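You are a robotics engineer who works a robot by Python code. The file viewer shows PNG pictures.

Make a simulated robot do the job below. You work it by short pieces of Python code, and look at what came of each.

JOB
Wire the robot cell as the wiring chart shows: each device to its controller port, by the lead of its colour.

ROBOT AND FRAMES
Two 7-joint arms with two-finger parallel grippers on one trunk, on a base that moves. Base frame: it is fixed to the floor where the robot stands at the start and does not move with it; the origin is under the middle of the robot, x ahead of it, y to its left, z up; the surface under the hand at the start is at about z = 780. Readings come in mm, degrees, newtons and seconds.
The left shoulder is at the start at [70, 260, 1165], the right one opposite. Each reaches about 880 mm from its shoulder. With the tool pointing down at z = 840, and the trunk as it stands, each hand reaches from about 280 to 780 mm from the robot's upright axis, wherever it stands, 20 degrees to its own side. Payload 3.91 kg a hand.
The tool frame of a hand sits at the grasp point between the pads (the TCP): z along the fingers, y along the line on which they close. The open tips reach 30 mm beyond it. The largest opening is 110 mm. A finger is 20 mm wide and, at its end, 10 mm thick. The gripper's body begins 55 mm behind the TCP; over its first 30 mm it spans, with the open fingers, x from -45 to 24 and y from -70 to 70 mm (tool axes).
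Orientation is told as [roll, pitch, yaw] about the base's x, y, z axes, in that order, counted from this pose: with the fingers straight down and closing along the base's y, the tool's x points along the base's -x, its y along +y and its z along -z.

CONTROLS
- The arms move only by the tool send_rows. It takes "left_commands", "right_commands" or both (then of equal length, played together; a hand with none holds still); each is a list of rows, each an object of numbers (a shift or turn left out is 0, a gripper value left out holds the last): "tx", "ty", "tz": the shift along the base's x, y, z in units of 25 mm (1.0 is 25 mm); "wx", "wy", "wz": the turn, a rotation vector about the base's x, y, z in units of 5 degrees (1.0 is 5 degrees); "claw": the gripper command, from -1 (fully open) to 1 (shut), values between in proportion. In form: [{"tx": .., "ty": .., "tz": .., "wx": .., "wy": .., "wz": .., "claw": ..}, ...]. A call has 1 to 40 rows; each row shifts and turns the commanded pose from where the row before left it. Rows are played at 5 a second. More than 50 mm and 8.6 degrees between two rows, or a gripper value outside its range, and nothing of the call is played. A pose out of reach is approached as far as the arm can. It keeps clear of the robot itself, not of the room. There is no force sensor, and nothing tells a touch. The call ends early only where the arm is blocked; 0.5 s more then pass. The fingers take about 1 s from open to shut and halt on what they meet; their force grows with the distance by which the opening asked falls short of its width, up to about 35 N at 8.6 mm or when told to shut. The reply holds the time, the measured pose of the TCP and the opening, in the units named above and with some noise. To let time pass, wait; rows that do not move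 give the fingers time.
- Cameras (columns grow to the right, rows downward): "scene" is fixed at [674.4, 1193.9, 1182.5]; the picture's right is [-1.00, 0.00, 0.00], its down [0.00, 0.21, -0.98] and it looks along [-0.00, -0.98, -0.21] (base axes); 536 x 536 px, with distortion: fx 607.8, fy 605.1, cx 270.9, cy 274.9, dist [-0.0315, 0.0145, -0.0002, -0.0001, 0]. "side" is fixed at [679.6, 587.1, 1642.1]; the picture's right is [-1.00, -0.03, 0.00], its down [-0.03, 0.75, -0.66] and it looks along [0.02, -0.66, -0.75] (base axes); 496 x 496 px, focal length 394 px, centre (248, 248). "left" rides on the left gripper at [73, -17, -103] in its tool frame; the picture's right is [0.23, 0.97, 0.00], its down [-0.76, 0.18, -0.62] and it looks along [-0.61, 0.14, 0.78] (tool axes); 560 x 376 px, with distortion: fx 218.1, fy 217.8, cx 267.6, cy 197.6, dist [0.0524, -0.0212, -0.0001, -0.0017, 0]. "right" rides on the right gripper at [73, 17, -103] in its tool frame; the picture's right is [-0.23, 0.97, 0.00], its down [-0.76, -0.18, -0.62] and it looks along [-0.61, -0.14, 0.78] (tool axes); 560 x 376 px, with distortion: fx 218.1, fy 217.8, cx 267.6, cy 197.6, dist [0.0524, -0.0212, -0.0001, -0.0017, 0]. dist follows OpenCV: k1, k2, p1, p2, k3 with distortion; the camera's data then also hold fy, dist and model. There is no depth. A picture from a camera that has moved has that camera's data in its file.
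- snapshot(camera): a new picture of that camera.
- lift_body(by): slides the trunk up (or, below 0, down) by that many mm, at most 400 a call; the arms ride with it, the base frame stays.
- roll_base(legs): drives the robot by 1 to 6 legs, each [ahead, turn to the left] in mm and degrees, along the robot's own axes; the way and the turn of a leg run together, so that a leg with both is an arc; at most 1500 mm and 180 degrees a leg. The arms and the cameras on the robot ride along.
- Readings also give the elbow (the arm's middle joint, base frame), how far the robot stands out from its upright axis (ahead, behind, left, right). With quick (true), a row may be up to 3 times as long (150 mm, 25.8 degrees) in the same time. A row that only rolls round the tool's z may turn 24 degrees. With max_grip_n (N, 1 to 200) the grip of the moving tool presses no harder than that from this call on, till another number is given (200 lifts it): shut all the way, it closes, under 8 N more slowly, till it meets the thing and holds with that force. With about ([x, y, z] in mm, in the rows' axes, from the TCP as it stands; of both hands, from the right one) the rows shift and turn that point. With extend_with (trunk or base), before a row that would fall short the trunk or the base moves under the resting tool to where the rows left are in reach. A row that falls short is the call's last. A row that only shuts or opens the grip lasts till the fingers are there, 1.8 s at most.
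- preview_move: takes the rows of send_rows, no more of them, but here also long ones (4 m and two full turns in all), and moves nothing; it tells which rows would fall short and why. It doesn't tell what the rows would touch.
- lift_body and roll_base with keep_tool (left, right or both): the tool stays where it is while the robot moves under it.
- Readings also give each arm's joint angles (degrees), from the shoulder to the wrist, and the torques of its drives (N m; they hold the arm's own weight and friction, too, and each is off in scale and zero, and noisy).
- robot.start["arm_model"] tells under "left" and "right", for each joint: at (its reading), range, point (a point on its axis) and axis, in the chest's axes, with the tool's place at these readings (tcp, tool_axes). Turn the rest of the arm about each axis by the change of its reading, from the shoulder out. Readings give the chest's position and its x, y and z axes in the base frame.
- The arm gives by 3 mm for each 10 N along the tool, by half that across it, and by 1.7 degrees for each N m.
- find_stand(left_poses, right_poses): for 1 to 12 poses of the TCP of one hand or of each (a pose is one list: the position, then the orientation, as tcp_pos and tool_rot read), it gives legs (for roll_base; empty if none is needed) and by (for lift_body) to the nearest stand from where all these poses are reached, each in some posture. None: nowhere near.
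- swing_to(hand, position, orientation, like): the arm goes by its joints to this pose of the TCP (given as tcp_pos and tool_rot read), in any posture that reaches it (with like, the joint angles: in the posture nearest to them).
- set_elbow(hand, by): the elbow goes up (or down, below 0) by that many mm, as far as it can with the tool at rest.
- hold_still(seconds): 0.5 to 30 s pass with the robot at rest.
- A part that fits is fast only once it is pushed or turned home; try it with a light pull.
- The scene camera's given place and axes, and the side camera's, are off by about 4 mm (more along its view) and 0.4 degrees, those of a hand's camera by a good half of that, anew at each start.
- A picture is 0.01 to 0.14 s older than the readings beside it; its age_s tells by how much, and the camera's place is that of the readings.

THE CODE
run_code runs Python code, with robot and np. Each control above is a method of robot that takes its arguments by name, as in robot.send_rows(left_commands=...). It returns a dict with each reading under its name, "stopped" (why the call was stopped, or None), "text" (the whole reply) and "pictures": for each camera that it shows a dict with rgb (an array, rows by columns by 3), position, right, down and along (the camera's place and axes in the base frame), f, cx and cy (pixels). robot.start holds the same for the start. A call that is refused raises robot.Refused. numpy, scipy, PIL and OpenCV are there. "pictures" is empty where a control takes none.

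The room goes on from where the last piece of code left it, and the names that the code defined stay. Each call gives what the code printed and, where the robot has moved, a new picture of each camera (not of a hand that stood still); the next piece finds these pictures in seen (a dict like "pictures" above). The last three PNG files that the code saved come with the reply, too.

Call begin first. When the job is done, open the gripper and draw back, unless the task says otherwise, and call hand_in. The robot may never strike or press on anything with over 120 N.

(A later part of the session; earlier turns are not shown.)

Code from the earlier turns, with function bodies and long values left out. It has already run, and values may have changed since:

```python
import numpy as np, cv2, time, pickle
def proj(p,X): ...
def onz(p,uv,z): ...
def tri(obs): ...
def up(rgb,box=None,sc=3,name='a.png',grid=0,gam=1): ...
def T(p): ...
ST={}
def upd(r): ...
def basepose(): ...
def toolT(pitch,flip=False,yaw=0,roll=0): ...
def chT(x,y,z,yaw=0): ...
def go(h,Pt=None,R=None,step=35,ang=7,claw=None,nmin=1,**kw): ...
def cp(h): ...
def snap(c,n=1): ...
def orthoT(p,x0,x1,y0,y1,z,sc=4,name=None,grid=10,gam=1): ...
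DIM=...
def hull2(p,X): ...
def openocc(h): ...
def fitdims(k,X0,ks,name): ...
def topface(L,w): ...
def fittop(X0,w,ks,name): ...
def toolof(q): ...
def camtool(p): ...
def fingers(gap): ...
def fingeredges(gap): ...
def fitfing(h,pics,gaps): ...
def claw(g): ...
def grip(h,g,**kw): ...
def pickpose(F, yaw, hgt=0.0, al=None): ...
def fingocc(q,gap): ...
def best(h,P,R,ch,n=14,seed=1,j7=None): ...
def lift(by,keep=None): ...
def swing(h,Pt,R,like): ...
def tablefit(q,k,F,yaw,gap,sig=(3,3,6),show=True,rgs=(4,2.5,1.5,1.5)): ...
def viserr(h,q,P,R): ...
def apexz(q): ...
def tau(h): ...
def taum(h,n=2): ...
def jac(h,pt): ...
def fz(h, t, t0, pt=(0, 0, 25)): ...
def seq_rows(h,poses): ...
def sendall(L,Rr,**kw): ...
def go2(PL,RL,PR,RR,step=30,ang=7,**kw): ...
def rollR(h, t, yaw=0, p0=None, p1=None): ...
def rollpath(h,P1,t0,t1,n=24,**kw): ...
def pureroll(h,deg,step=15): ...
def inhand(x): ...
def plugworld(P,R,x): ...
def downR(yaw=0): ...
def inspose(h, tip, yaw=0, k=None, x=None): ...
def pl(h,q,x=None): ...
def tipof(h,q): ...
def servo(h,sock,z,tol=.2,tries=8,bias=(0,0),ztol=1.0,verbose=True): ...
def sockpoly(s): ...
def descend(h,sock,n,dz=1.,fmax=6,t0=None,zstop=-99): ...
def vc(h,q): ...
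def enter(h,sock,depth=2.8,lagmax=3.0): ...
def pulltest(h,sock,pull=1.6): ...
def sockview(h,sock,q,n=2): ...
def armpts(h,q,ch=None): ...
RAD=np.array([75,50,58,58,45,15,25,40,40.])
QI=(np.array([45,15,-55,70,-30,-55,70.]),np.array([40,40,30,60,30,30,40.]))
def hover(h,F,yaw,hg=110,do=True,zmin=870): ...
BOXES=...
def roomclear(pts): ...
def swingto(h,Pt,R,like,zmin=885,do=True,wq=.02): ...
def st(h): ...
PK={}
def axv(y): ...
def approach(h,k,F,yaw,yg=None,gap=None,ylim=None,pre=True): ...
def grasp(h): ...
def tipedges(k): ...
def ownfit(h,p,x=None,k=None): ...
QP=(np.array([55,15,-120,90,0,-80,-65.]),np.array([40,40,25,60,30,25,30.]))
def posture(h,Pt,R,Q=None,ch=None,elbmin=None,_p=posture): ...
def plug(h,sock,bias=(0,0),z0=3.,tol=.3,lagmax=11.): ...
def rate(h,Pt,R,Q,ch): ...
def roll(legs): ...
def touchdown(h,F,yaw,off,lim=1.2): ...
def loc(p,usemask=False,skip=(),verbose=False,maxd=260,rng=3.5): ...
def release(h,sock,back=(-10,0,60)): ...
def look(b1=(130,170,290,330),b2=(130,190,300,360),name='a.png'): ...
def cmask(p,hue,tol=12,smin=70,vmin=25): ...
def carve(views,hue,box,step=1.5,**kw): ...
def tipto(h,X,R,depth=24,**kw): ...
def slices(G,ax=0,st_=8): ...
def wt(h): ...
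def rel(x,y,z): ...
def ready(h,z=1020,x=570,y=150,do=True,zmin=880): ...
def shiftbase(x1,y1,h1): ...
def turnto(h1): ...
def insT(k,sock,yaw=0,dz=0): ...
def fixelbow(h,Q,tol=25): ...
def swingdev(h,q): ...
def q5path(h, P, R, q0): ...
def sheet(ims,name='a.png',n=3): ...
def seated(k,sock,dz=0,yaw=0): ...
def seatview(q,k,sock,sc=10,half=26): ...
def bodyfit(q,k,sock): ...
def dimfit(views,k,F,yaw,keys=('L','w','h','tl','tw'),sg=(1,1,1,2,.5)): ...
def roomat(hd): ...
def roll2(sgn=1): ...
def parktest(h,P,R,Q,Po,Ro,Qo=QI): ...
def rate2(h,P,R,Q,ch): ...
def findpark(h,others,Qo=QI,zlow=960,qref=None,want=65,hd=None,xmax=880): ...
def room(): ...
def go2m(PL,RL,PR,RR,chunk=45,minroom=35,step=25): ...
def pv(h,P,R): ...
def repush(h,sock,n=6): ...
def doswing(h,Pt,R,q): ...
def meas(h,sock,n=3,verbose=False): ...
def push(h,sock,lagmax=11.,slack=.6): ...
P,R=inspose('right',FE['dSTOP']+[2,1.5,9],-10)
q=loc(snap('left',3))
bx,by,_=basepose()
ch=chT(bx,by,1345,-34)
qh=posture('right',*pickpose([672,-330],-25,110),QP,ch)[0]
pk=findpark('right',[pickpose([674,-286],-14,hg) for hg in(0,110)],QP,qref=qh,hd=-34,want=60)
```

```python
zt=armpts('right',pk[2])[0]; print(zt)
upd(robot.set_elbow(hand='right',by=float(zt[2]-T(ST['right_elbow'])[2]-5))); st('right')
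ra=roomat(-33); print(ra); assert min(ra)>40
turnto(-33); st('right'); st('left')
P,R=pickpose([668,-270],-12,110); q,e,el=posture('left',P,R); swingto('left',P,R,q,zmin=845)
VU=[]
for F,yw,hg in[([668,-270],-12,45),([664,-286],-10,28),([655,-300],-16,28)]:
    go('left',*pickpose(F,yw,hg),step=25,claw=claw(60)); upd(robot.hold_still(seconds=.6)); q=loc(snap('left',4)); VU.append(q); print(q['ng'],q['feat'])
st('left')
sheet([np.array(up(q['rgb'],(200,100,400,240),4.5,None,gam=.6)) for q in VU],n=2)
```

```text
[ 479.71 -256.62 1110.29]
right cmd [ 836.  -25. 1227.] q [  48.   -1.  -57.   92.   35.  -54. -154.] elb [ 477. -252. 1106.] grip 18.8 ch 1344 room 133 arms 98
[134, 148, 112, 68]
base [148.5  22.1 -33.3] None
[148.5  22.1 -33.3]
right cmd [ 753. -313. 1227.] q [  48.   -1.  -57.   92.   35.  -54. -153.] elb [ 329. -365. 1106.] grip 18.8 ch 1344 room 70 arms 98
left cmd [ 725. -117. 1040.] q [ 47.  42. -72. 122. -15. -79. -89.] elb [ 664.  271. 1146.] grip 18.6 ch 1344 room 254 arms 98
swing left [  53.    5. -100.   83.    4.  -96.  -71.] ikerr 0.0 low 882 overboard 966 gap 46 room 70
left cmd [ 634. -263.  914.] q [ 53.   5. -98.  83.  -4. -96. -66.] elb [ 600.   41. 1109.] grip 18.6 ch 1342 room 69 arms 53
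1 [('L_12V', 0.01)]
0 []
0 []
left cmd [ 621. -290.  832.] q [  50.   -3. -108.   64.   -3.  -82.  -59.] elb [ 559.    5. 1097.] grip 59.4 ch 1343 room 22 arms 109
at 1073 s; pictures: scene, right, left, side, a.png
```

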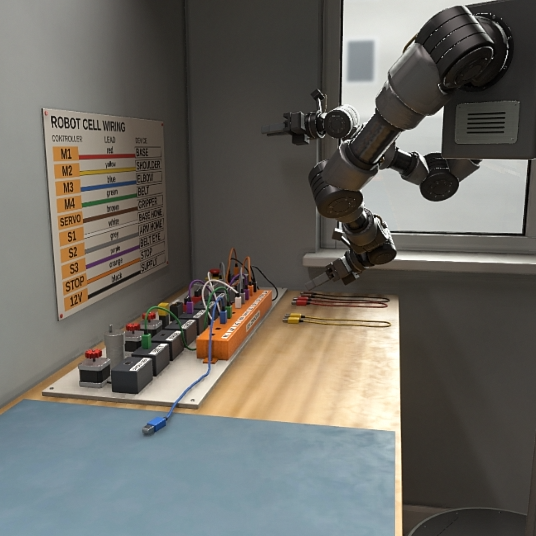

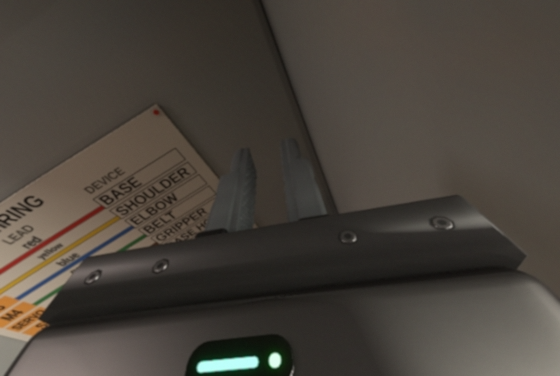

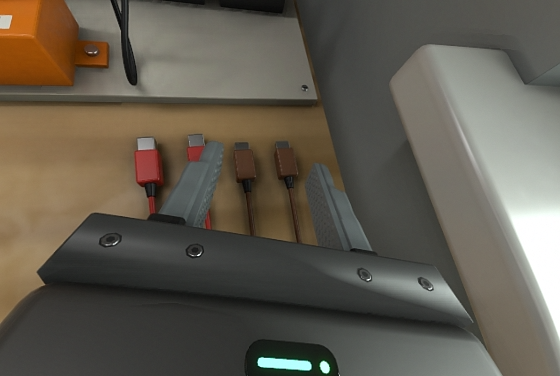

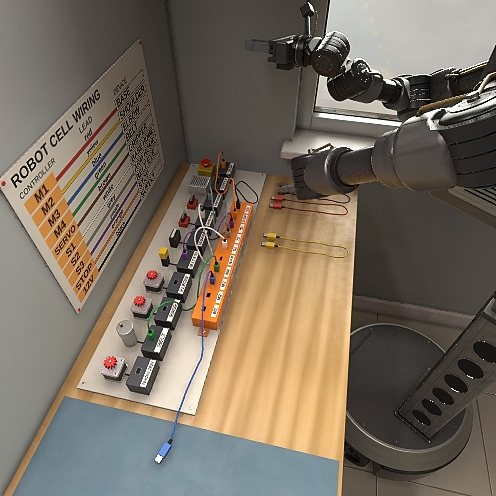

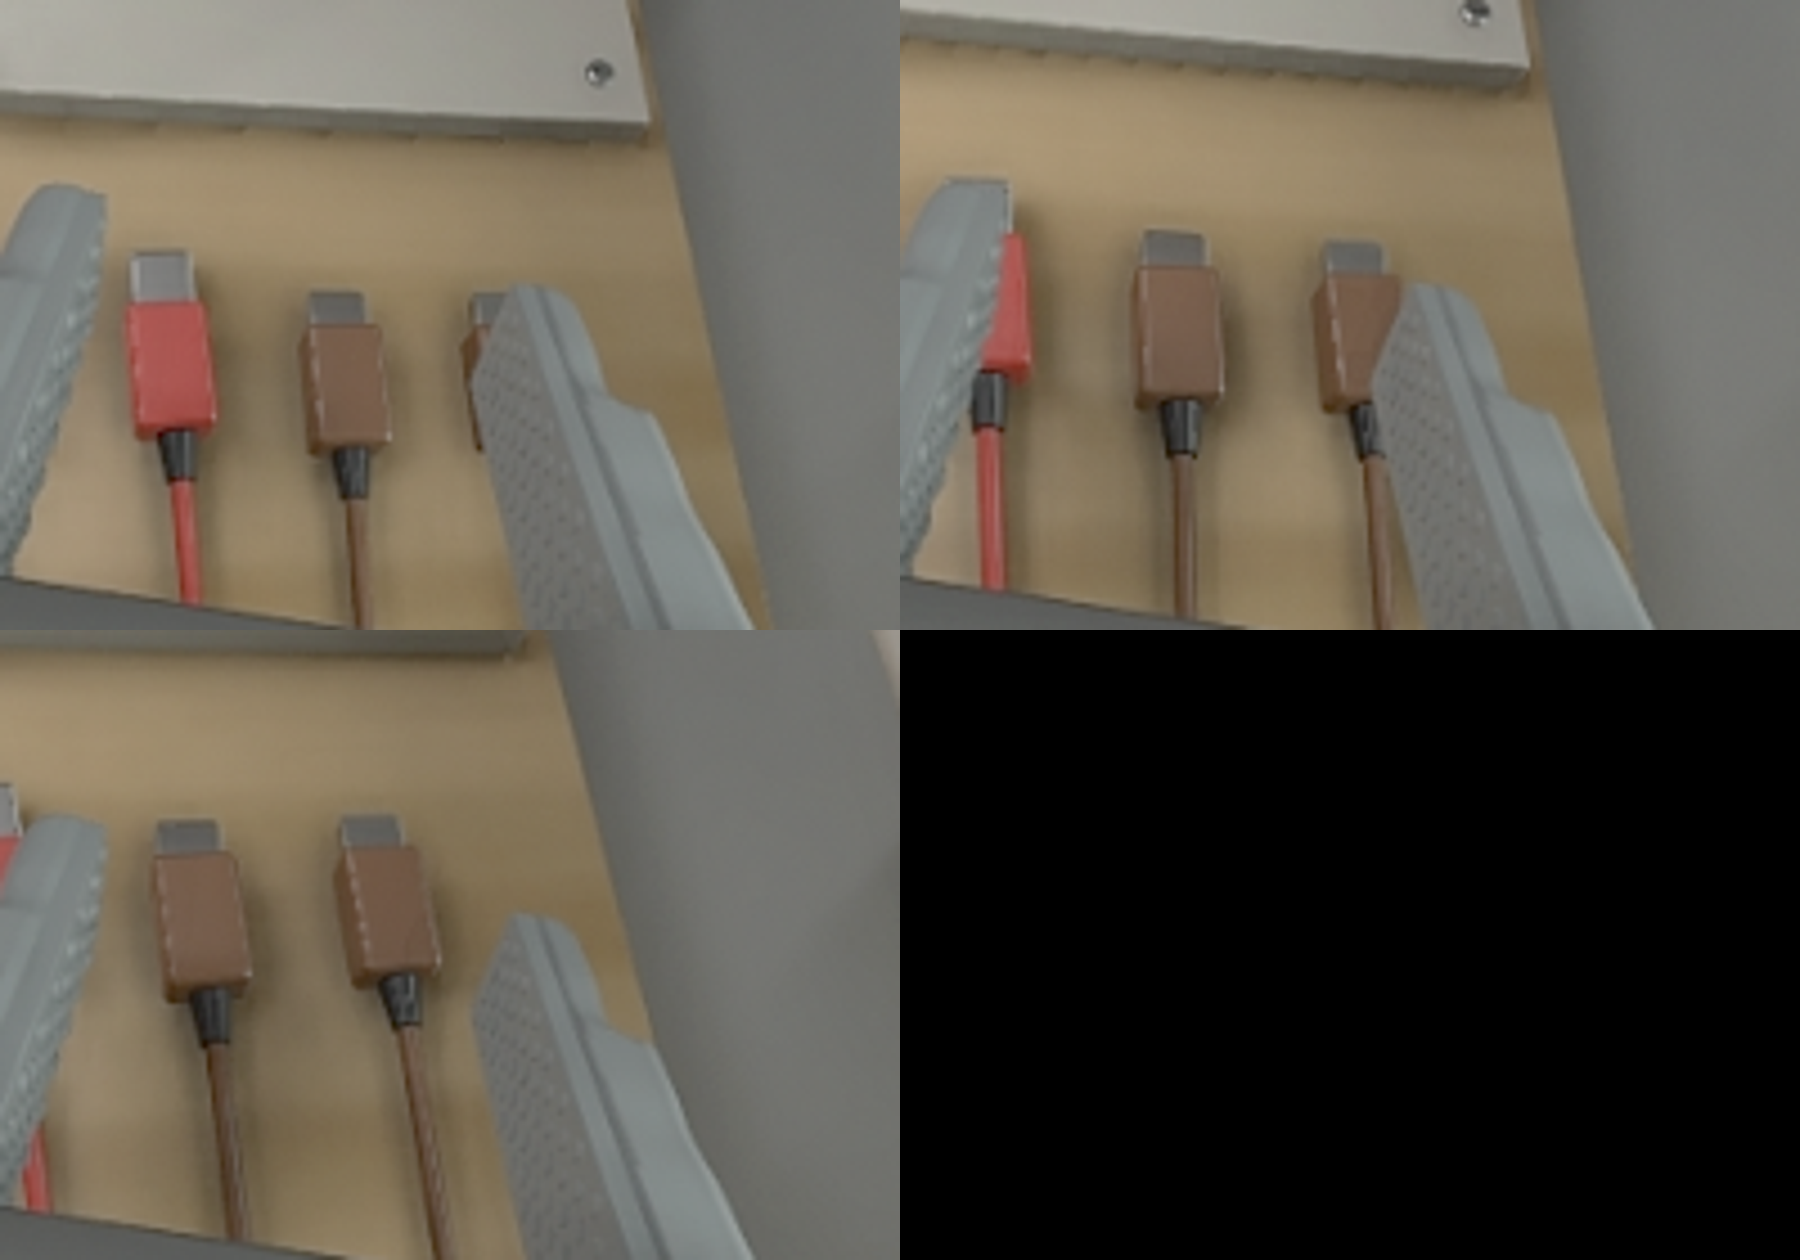

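```python
DIM['U'].update(h=12,tl=9.5); ims=[]
for v,F in[(0,[674,-286]),(1,[674,-286]),(2,[674,-286]),(2,[674,-322])]:
    x,im=dimfit([VU[v]],'U',F,-2,keys=('L','w','h','tl','tw','th'),sg=(.5,.5,1,2,.5,.3)); ims+=im
x,im=dimfit([VU[0]],'M',[681,-252],2,keys=('L','w','h','tl','tw','th'),sg=(.5,.5,1,2,.5,.3)); ims+=im
x,im=dimfit([VU[2]],'M',[679,-216],2,keys=('L','w','h','tl','tw','th'),sg=(.5,.5,1,2,.5,.3)); ims+=im
sheet(ims)
```

```text
[ 672.75 -286.71    0.01   25.24   15.35   12.2     9.12   11.27    4.45] 0.27070064085578244 86
[ 673.57 -287.12   -0.61   24.83   15.61   12.12    9.18   11.65    4.5 ] 0.32748217381077227 92
[ 673.63 -287.51   -0.98   25.02   14.86   12.86    9.41   10.63    4.46] 0.37842955049235205 93
[ 673.88 -323.46   -0.5    25.08   15.52   12.3     9.12   10.74    4.42] 0.28880892935257285 90
[ 677.75 -251.22    1.97   25.71   14.91   11.24   12.24   11.99    8.  ] 0.38165472174498555 91
[ 680.84 -212.94    3.27   28.1    14.2     4.53   11.01   11.49    1.42] 0.2912439811470384 106
at 1073 s; pictures: a.png
```

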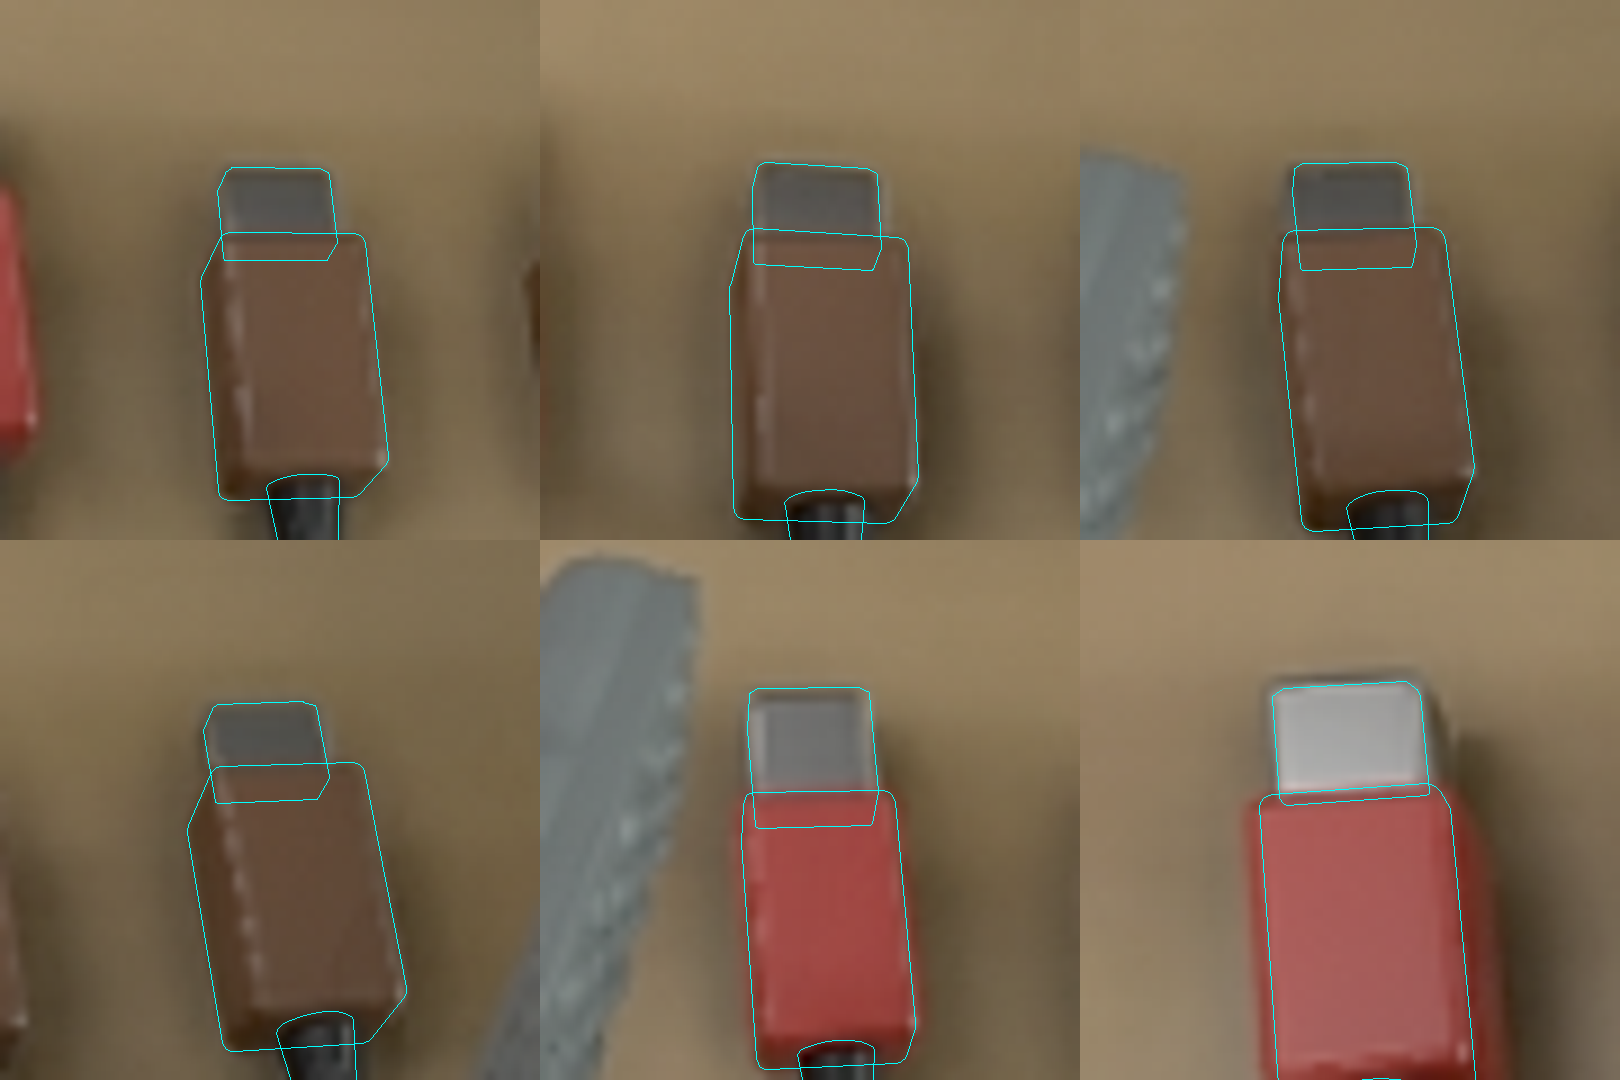

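```python
DIM['U'].update(h=12,tl=9.)
print(tri([(VU[2],np.array([389.,84.]))]+[(VU[0],proj(VU[0],onz(VU[2],np.array([389.,84.]),860)))])[0] is None, T(onz(VU[2],np.array([389.,84.]),845)),T(onz(VU[2],np.array([420.,47.]),878)),T(onz(VU[2],np.array([480.,330.]),845)))
go('left',*pickpose([668,-287],-6,40),step=15,claw=claw(30))
ims=approach('left','U',[673.5,-287],-.5,gap=24,ylim=(-3,-3),pre=False); a=PK['left']
ims+=approach('left','U',a['F'],a['yaw'],gap=24,ylim=(-3,-2),pre=False); sheet(ims)
```

```text
False [ 688.81 -387.97  845.  ] [ 681.04 -377.16  878.  ] [ 533.99 -387.63  845.  ]
 fit 20 [ 673.96 -287.72   -0.06] 0.33 ng 0 viserr [ 0.45  2.15 -2.37]
left cmd [ 639. -286.  824.] q [  47.   -8. -100.   51.   -3.  -84.  -59.] elb [ 525.  -14. 1086.] grip 23.4 ch 1343 room 8 arms 107
 fit 20 [ 674.79 -287.37   -0.09] 0.31 ng 0 viserr [ 0.05  1.65 -2.41]
left cmd [ 639. -287.  824.] q [  47.   -9. -100.   49.   -2.  -84.  -58.] elb [ 521.  -17. 1086.] grip 23.4 ch 1343 room 6 arms 106
at 1076 s; pictures: scene, left, side, a.png
```

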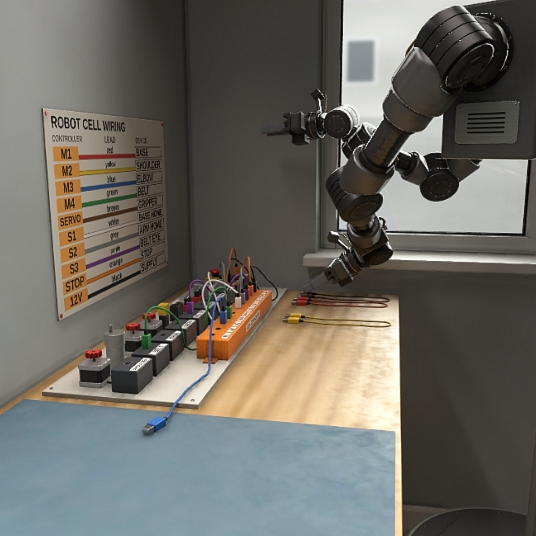

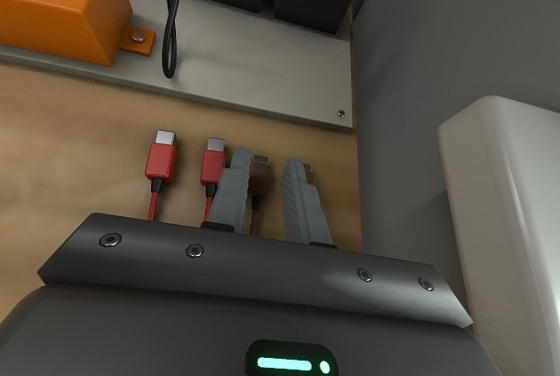

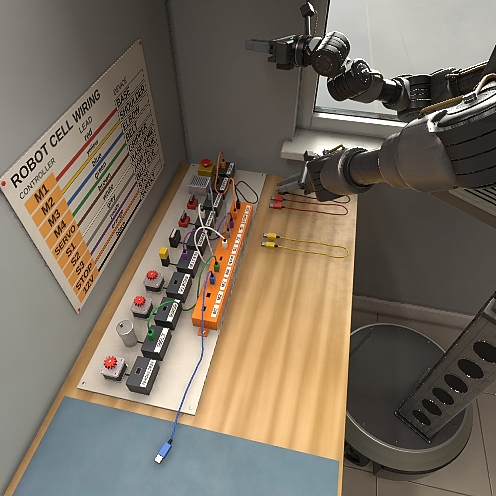

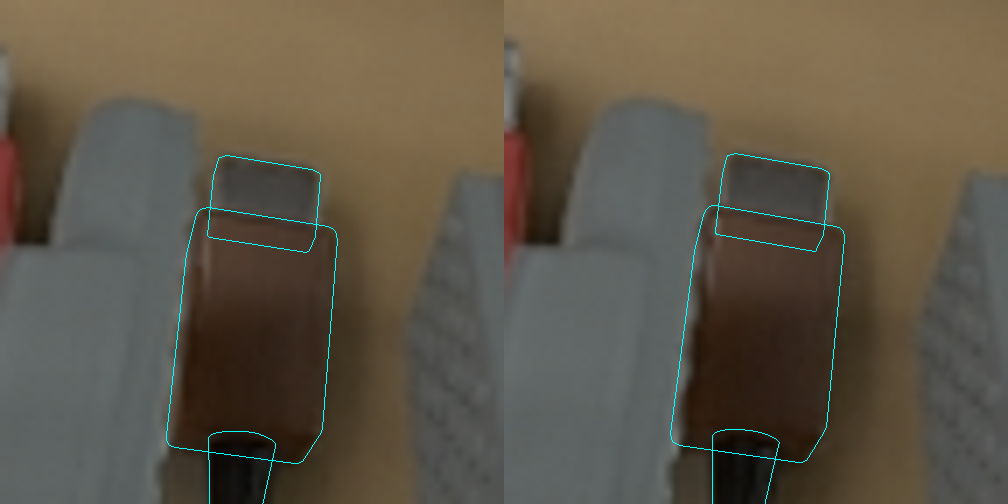

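```python
import inspect
st()
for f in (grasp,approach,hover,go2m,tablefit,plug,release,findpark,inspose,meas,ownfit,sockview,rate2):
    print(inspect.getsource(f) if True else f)
```

```text
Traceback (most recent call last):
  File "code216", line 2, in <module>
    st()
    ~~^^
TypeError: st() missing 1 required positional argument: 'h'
at 1076 s; pictures: none, as the robot has not moved
```

```python
import glob, re
st('left');st('right')
src={}
files=sorted(glob.glob('lib*.py'),key=lambda s:int(re.findall(r'\d+',s)[0]) if re.findall(r'\d+',s) else -1)
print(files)
import ast
for fn in files:
    t=open(fn).read()
    try:
        tr=ast.parse(t)
    except Exception as e:
        print(fn,e); continue
    for n in tr.body:
        if isinstance(n,ast.FunctionDef):
            src[n.name]=(fn,ast.get_source_segment(t,n))
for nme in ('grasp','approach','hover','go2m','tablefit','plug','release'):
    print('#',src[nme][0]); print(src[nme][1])
```

```text
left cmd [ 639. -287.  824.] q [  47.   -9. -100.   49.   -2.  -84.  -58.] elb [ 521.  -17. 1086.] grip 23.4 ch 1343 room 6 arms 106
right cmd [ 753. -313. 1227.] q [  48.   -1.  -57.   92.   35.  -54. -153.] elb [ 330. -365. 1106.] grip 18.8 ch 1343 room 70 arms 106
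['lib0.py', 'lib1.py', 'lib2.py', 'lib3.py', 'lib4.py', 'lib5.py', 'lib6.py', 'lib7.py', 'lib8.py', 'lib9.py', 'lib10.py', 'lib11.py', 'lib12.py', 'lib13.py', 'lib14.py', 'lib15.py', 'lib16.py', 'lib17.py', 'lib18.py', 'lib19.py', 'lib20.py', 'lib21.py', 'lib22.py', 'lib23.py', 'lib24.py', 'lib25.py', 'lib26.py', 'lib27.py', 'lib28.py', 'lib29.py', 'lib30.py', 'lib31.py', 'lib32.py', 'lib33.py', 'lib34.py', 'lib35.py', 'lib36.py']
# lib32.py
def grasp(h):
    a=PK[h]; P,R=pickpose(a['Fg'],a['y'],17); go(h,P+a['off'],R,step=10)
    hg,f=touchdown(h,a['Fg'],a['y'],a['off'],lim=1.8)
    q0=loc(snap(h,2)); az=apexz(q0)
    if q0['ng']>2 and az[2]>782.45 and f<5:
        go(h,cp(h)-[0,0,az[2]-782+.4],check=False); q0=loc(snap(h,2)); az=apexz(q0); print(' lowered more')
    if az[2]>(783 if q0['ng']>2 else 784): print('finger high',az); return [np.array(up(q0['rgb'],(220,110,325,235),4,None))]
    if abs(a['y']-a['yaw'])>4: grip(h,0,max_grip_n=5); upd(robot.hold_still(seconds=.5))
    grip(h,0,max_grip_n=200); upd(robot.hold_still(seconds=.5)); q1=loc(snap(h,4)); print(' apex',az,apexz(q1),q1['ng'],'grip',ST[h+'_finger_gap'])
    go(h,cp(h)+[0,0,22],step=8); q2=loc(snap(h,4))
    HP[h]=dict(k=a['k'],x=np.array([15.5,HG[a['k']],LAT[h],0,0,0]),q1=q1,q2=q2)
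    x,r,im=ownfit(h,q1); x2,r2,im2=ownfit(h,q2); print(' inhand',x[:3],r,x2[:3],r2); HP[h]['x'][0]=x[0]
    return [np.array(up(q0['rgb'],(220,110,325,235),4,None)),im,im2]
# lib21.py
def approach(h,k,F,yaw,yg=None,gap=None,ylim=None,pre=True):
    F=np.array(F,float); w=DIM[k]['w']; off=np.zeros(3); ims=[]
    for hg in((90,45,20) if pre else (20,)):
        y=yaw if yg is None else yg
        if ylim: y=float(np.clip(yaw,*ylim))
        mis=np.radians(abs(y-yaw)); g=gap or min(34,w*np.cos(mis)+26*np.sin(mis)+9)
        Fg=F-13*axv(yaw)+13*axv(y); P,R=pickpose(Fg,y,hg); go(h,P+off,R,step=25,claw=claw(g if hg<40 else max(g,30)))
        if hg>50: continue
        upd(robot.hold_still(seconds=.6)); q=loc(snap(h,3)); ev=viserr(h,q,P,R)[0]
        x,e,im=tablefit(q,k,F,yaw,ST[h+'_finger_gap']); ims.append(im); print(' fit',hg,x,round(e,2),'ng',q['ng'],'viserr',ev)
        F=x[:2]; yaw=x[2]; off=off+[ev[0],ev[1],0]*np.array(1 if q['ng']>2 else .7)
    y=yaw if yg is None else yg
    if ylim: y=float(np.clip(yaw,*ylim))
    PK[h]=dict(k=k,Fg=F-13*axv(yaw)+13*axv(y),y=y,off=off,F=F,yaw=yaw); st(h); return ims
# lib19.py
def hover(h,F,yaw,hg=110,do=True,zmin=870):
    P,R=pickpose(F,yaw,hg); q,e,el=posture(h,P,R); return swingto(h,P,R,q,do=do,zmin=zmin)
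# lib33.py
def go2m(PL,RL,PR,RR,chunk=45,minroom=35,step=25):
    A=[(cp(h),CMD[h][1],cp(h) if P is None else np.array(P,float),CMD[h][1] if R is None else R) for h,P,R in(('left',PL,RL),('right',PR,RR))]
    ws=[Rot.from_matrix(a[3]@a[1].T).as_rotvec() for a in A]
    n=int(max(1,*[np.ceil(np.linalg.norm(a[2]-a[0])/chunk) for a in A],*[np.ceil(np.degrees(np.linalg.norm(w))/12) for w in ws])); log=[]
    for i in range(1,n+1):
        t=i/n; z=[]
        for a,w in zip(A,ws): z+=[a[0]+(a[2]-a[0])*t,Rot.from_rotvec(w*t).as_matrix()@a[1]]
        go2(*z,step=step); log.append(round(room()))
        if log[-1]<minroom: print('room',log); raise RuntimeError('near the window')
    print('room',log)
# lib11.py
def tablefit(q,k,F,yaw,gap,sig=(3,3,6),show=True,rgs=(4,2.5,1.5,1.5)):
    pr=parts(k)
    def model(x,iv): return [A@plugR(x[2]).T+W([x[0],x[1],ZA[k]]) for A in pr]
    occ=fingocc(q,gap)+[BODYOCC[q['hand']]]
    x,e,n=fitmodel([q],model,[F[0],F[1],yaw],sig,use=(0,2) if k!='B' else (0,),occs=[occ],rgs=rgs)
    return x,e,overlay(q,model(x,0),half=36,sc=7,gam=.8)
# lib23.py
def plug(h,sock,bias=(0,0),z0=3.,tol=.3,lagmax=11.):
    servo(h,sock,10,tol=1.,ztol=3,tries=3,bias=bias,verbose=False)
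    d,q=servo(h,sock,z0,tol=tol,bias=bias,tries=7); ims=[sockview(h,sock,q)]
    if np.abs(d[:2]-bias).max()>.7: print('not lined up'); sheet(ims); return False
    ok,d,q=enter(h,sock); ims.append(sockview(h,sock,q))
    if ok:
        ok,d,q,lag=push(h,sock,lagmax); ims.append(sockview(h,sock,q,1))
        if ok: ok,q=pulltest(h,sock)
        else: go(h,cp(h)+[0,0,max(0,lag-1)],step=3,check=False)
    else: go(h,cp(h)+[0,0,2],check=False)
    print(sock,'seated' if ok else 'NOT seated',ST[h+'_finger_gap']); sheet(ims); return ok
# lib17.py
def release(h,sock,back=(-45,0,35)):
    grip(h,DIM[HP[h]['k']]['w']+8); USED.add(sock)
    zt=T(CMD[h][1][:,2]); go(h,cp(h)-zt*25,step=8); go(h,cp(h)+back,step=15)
at 1076 s; pictures: none, as the robot has not moved
```

```python
ims=grasp('left'); sheet(ims); st('left')
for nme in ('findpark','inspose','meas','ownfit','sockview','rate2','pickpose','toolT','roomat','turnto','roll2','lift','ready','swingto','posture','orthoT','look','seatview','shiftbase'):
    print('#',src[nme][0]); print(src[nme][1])
```

```text
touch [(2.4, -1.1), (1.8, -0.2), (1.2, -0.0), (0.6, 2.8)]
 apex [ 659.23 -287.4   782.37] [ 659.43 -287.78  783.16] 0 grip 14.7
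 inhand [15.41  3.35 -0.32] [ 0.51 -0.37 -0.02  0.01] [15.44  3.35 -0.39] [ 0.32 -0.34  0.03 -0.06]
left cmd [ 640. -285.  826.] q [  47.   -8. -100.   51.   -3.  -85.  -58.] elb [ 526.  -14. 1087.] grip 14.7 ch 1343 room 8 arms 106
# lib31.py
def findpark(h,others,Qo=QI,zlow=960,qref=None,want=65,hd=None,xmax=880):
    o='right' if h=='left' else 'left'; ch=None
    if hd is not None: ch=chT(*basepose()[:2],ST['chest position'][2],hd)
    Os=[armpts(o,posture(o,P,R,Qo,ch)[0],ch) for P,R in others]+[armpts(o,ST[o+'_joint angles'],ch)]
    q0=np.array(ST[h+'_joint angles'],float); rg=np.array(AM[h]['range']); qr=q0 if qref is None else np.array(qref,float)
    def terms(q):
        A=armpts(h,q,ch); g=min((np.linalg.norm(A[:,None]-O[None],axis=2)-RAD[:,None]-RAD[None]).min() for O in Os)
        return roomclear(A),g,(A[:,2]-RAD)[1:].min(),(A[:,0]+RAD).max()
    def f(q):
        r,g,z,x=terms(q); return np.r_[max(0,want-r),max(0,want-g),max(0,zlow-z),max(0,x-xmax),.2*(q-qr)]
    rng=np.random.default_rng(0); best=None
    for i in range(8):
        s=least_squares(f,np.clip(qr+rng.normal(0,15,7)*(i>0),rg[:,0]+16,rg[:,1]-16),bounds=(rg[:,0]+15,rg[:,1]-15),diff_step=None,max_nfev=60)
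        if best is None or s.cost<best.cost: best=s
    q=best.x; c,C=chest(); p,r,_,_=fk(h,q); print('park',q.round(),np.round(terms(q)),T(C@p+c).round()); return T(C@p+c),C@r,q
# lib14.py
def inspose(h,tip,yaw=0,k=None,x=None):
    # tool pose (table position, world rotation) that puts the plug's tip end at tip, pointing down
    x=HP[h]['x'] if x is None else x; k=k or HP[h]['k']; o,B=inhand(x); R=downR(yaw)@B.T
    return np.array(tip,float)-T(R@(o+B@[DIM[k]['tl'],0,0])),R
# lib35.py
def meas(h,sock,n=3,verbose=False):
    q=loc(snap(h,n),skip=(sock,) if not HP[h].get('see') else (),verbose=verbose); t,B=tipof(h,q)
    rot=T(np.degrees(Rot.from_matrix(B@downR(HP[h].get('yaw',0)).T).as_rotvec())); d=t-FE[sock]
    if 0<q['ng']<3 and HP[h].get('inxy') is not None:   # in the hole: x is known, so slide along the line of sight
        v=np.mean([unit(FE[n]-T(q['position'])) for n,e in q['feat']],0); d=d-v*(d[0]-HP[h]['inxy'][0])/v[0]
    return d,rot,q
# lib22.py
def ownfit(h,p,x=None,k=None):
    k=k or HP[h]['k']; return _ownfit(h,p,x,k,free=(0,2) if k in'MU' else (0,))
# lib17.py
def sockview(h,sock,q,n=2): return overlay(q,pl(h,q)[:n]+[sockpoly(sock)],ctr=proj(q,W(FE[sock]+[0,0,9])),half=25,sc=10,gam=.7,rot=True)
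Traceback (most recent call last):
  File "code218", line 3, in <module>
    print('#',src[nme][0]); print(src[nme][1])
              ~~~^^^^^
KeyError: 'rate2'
at 1085 s; pictures: scene, left, side, a.png
```

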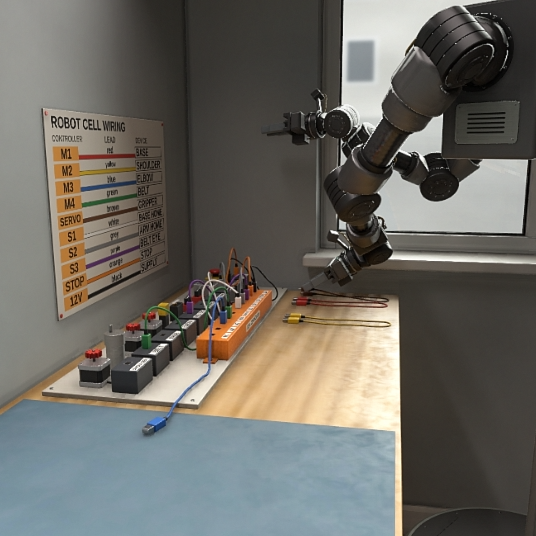

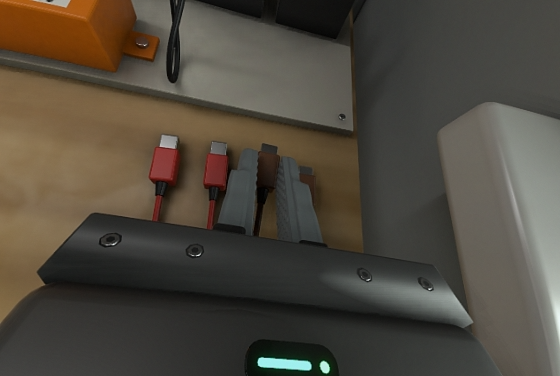

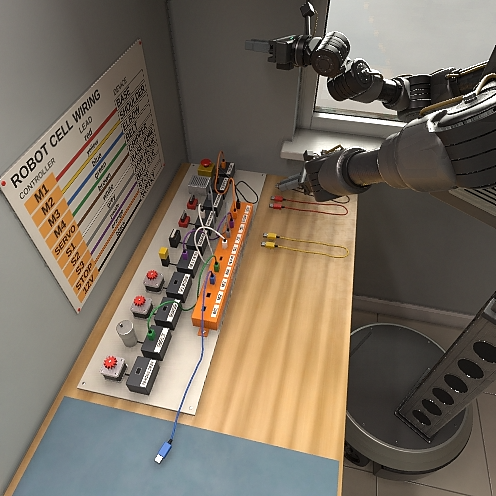

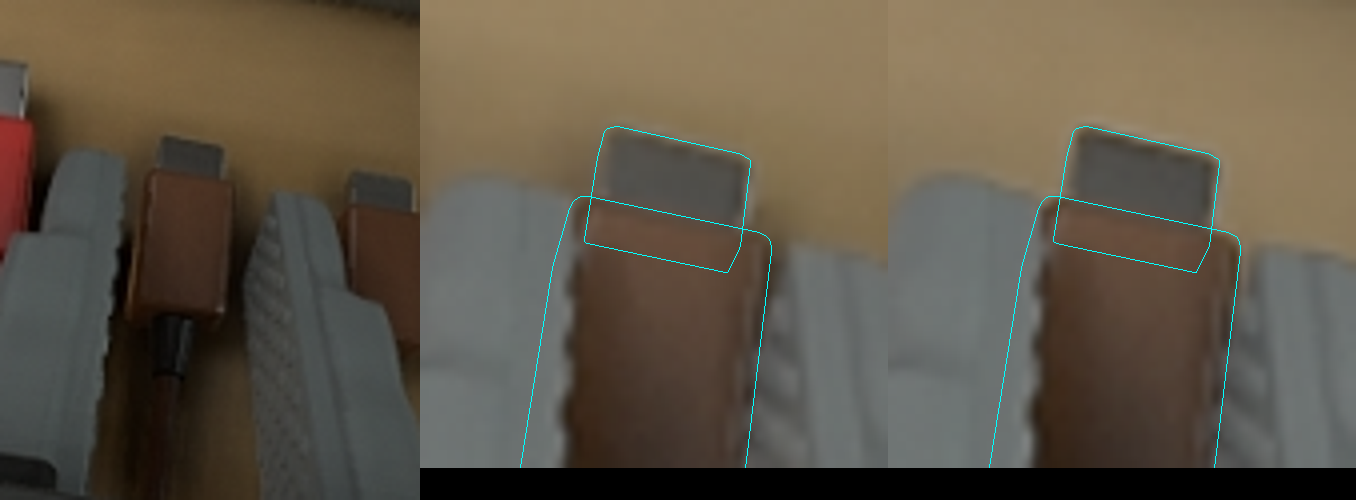

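```python
go('left',cp('left')+[0,0,60],step=15)
print(pv('left',np.array([665,-105,895.]),toolT(44,True,-20)))
go('left',[655,-200,895],toolT(42,True,-10),step=20); st('left')
look((230,240,420,350),(240,150,380,280))
```

```text
ok
left cmd [ 655. -200.  895.] q [ 39.  14. -73.  92. -14. -93. -76.] elb [ 587.  126. 1059.] grip 14.7 ch 1344 room 118 arms 57
at 1087 s; pictures: scene, left, side, a.png
```

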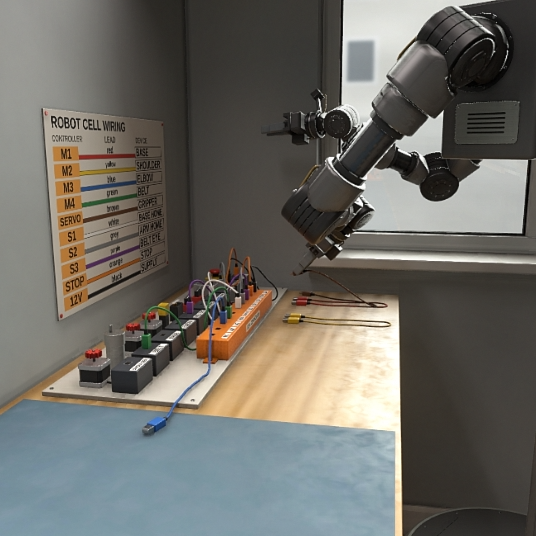

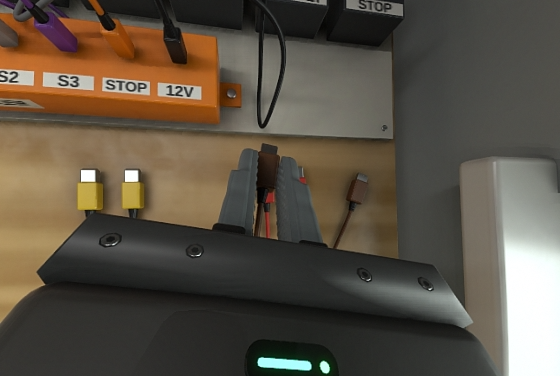

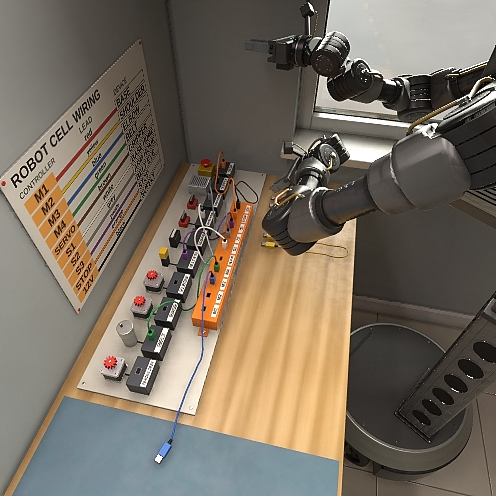

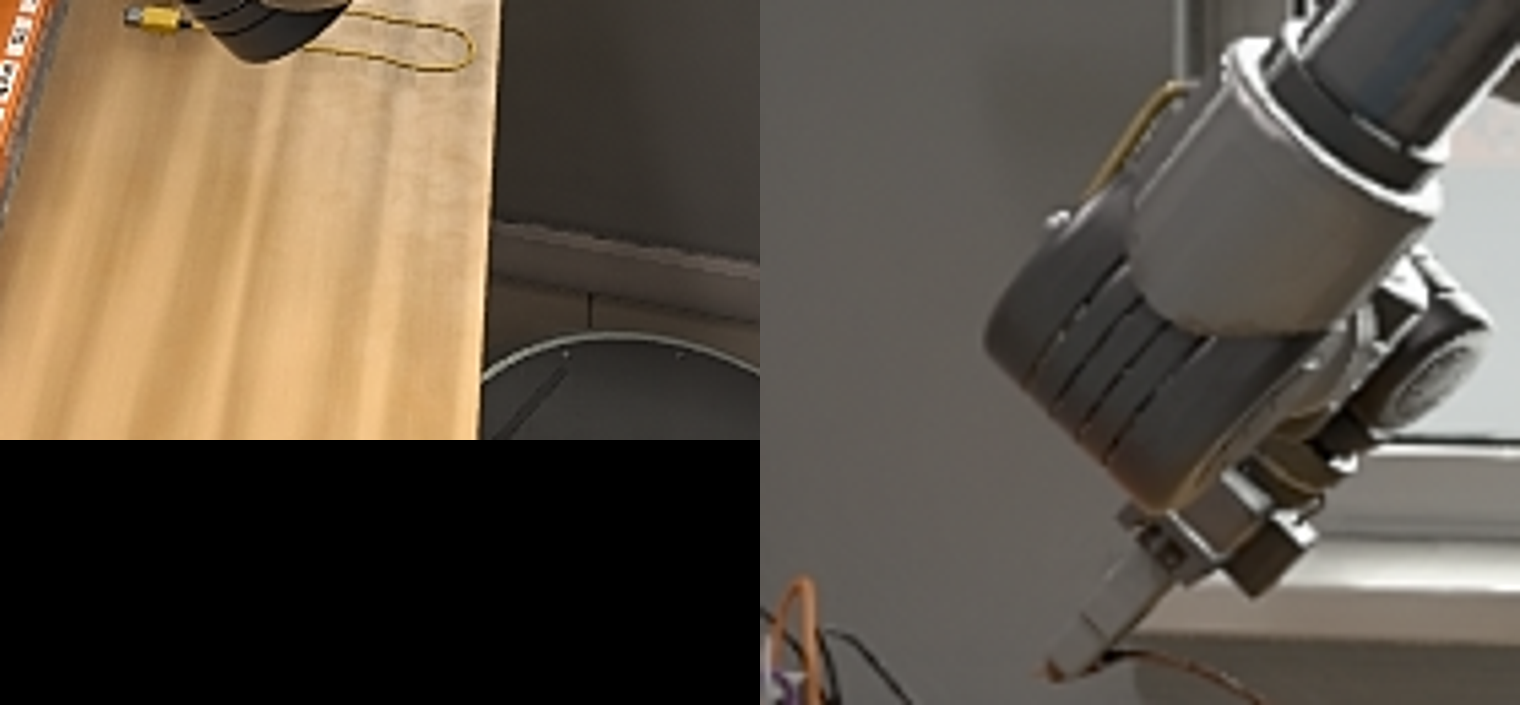

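```python
q=loc(snap('left',2)); print(q['ng'])
x,e,im=tablefit(q,'U',(672,-322),-22,ST['left_finger_gap'],sig=(6,6,10),rgs=(6,4,2.5,1.5,1.5)); print(x,e)
go('left',[665,-105,895],toolT(44,True,-20),step=20); st('left')
q=loc(snap('left',3)); print(q['ng'])
im2=np.array(orthoT(q,560,760,-400,-180,786,sc=4,gam=.8))
sheet([im,im2])
```

```text
3
[ 674.32 -326.62  -20.67] 0.3120289453657671
left cmd [ 665. -105.  895.] q [ 41.  32. -82. 110. -17. -86. -71.] elb [ 633.  229. 1094.] grip 14.7 ch 1344 room 220 arms 135
5
at 1089 s; pictures: scene, left, side, a.png
```

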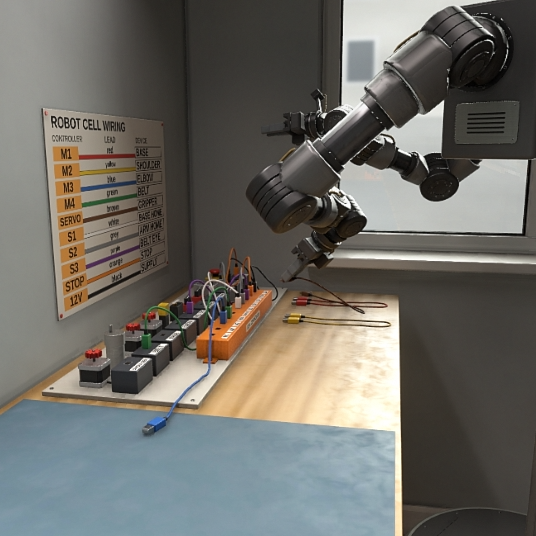

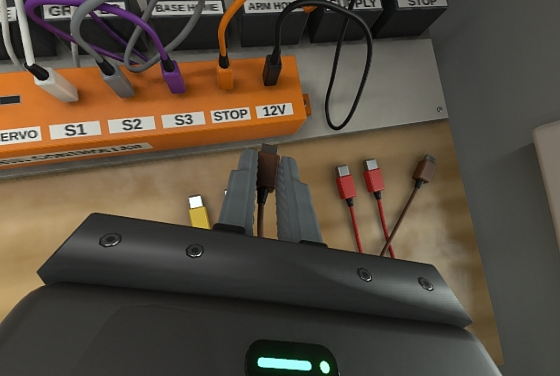

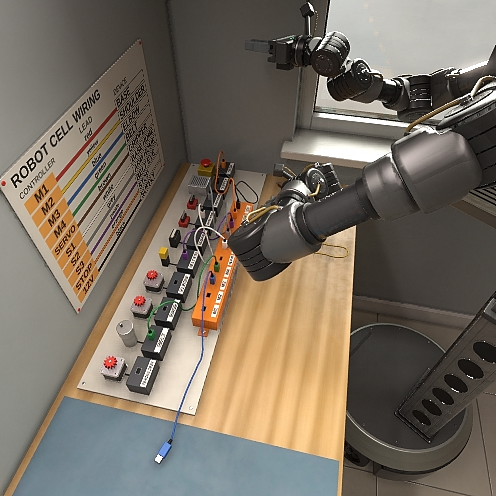

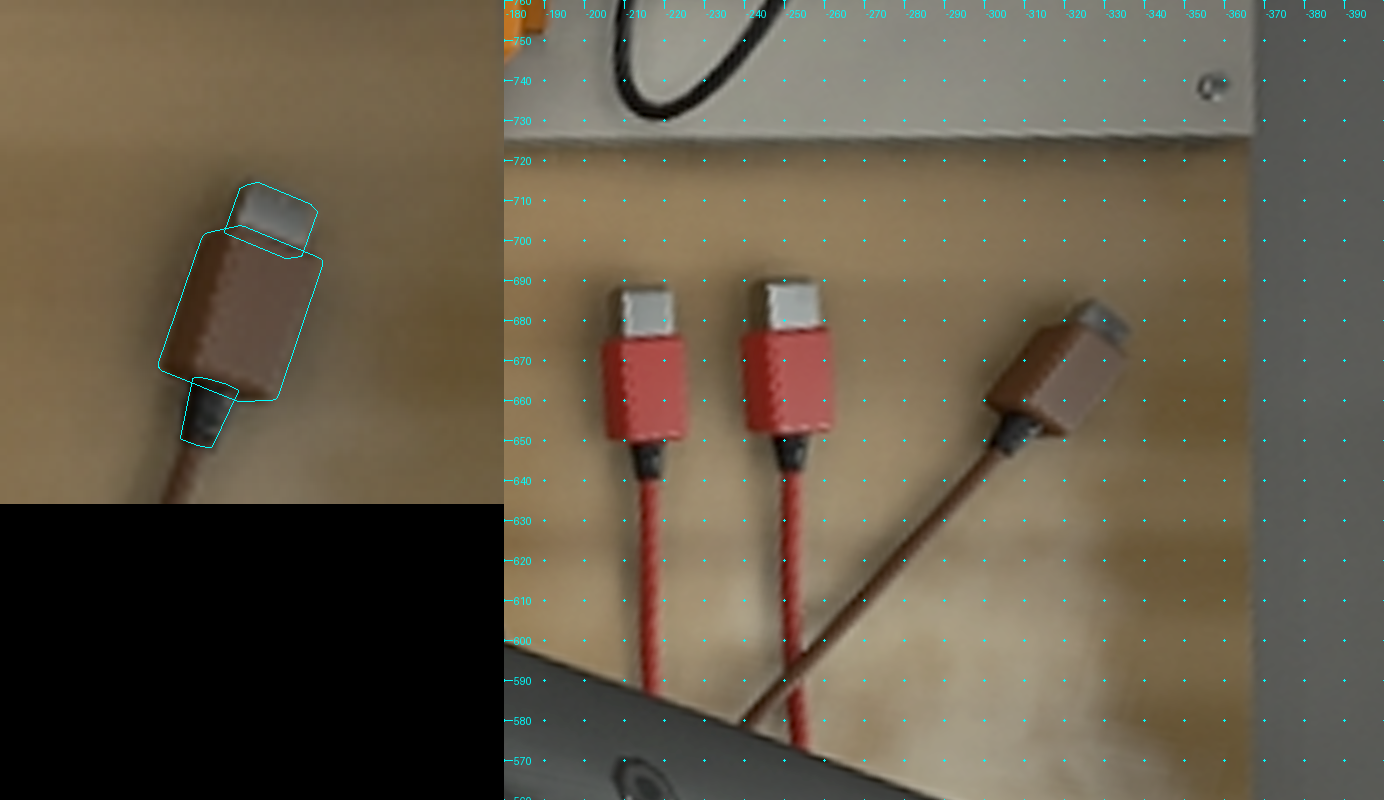

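```python
x,e,im=tablefit(q,'U',(672,-325),-42,ST['left_finger_gap'],sig=(6,6,10),rgs=(6,4,2.5,1.5,1.5)); print(x,e)
sheet([im])
for y in (-22,-28,-33,-38,-42):
    Fg=x[:2]-13*axv(x[2])+13*axv(y)
    for hg in (110,2):
        P,R=pickpose(Fg,y,hg); qq,ee,el=posture('right',P,R); A=armpts('right',qq); O=armpts('left',ST['left_joint angles'])
        print(y,hg,qq.round(),round(ee,1),el.round(),'room %.0f'%roomclear(A),'arms %.0f'%(np.linalg.norm(A[:,None]-O[None],axis=2)-RAD[:,None]-RAD[None]).min())
print(BOXES,RAD)
```

```text
[ 674.49 -327.22  -39.21] 0.24603809988918027
-22 110 [  27.    7.  -64.   86.   32.  -53. -154.] 0.0 [ 210. -349. 1013.] room 47 arms 19
-22 2 [  32.    6.  -80.   63.   28.  -40. -130.] 0.0 [ 233. -350. 1025.] room 10 arms 54
-28 110 [  31.    5.  -72.   83.   43.  -57. -152.] 0.0 [ 232. -349. 1024.] room 52 arms 14
-28 2 [  36.    4.  -90.   61.   32.  -48. -118.] 0.0 [ 257. -350. 1038.] room 22 arms 36
-33 110 [  35.    4.  -79.   79.   50.  -62. -148.] 0.0 [ 254. -350. 1036.] room 52 arms 12
-33 2 [  41.    2.  -99.   58.   30.  -56. -106.] 0.0 [ 279. -350. 1054.] room 31 arms 21
-38 110 [  39.    2.  -87.   76.   55.  -68. -142.] 0.0 [ 277. -350. 1052.] room 52 arms 11
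-38 2 [  46.   -0. -108.   57.   21.  -63.  -87.] 0.0 [ 305. -350. 1074.] room 41 arms 6
-42 110 [  43.    1.  -93.   73.   56.  -74. -135.] 0.0 [ 295. -350. 1066.] room 52 arms 12
-42 2 [  51.   -4. -114.   56.    1.  -68.  -62.] 0.0 [ 333. -345. 1099.] room 48 arms -5
[((655, -2000, 0), (2000, -445, 3000)), ((-2000, -2000, 0), (685, -385, 878)), ((-2000, -2000, 0), (2000, -522, 3000)), ((-2000, -2000, 0), (0, -445, 3000)), ((1015, -2000, 0), (2000, 2000, 3000))] [75. 50. 58. 58. 45. 15. 25. 40. 40.]
at 1089 s; pictures: a.png
```

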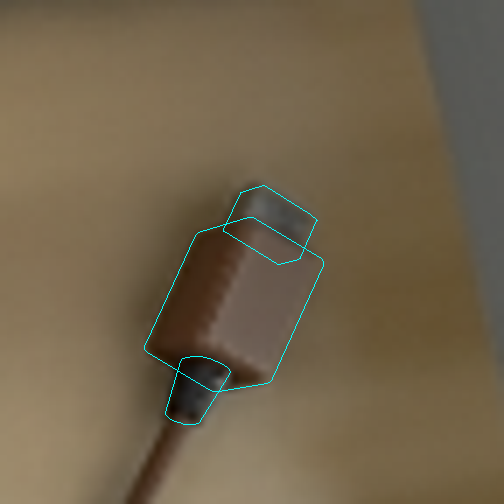

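```python
FB=x.copy()
O=armpts('left',ST['left_joint angles'])
for y,hg in ((-31,110),(-31,60),(-31,2)):
    Fg=FB[:2]-13*axv(FB[2])+13*axv(y)
    P,R=pickpose(Fg,y,hg); qq,ee,el=posture('right',P,R); A=armpts('right',qq)
    D=np.linalg.norm(A[:,None]-O[None],axis=2)-RAD[:,None]-RAD[None]; i,j=np.unravel_index(D.argmin(),D.shape); print(hg,i,j,A[i].round(),O[j].round(),D.min().round())
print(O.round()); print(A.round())
print(hover('right',FB[:2],-26,110,do=False,zmin=845))
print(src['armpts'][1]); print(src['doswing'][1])
```

```text
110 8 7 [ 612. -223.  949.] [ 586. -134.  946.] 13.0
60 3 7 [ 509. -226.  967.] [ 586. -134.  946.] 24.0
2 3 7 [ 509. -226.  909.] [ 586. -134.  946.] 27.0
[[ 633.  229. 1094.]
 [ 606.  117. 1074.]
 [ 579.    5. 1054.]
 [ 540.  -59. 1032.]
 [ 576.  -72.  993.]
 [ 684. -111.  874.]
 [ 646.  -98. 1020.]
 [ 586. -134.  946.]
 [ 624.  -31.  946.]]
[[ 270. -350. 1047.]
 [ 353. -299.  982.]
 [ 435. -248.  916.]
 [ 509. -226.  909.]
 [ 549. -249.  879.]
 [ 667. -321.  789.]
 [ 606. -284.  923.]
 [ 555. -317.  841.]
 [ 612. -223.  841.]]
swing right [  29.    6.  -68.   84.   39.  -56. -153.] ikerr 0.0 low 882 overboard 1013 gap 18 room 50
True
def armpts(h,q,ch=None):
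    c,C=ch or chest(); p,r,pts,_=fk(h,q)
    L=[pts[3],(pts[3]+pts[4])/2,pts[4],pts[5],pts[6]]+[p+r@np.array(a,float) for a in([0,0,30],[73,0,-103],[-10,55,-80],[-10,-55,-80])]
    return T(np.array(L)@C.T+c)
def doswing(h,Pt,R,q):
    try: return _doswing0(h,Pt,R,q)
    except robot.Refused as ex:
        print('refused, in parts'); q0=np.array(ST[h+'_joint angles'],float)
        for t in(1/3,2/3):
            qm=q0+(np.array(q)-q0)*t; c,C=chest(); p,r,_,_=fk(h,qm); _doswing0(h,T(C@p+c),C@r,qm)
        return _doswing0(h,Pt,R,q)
at 1089 s; pictures: none, as the robot has not moved
```

```python
hover('right',FB[:2],-26,110,zmin=845); st('right'); st('left')
look((230,200,420,350),(240,120,400,260))
```

```text
swing right [  29.    6.  -68.   84.   39.  -56. -153.] ikerr 0.0 low 882 overboard 1013 gap 18 room 50
right cmd [ 643. -312.  914.] q [  29.    6.  -69.   84.   40.  -55. -153.] elb [ 222. -350. 1018.] grip 18.8 ch 1344 room 50 arms 18
right cmd [ 643. -312.  914.] q [  29.    6.  -69.   84.   40.  -55. -153.] elb [ 222. -350. 1018.] grip 18.8 ch 1344 room 50 arms 18
left cmd [ 665. -105.  895.] q [ 41.  32. -82. 110. -17. -86. -71.] elb [ 634.  230. 1094.] grip 14.7 ch 1344 room 221 arms 18
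at 1090 s; pictures: scene, right, side, a.png
```

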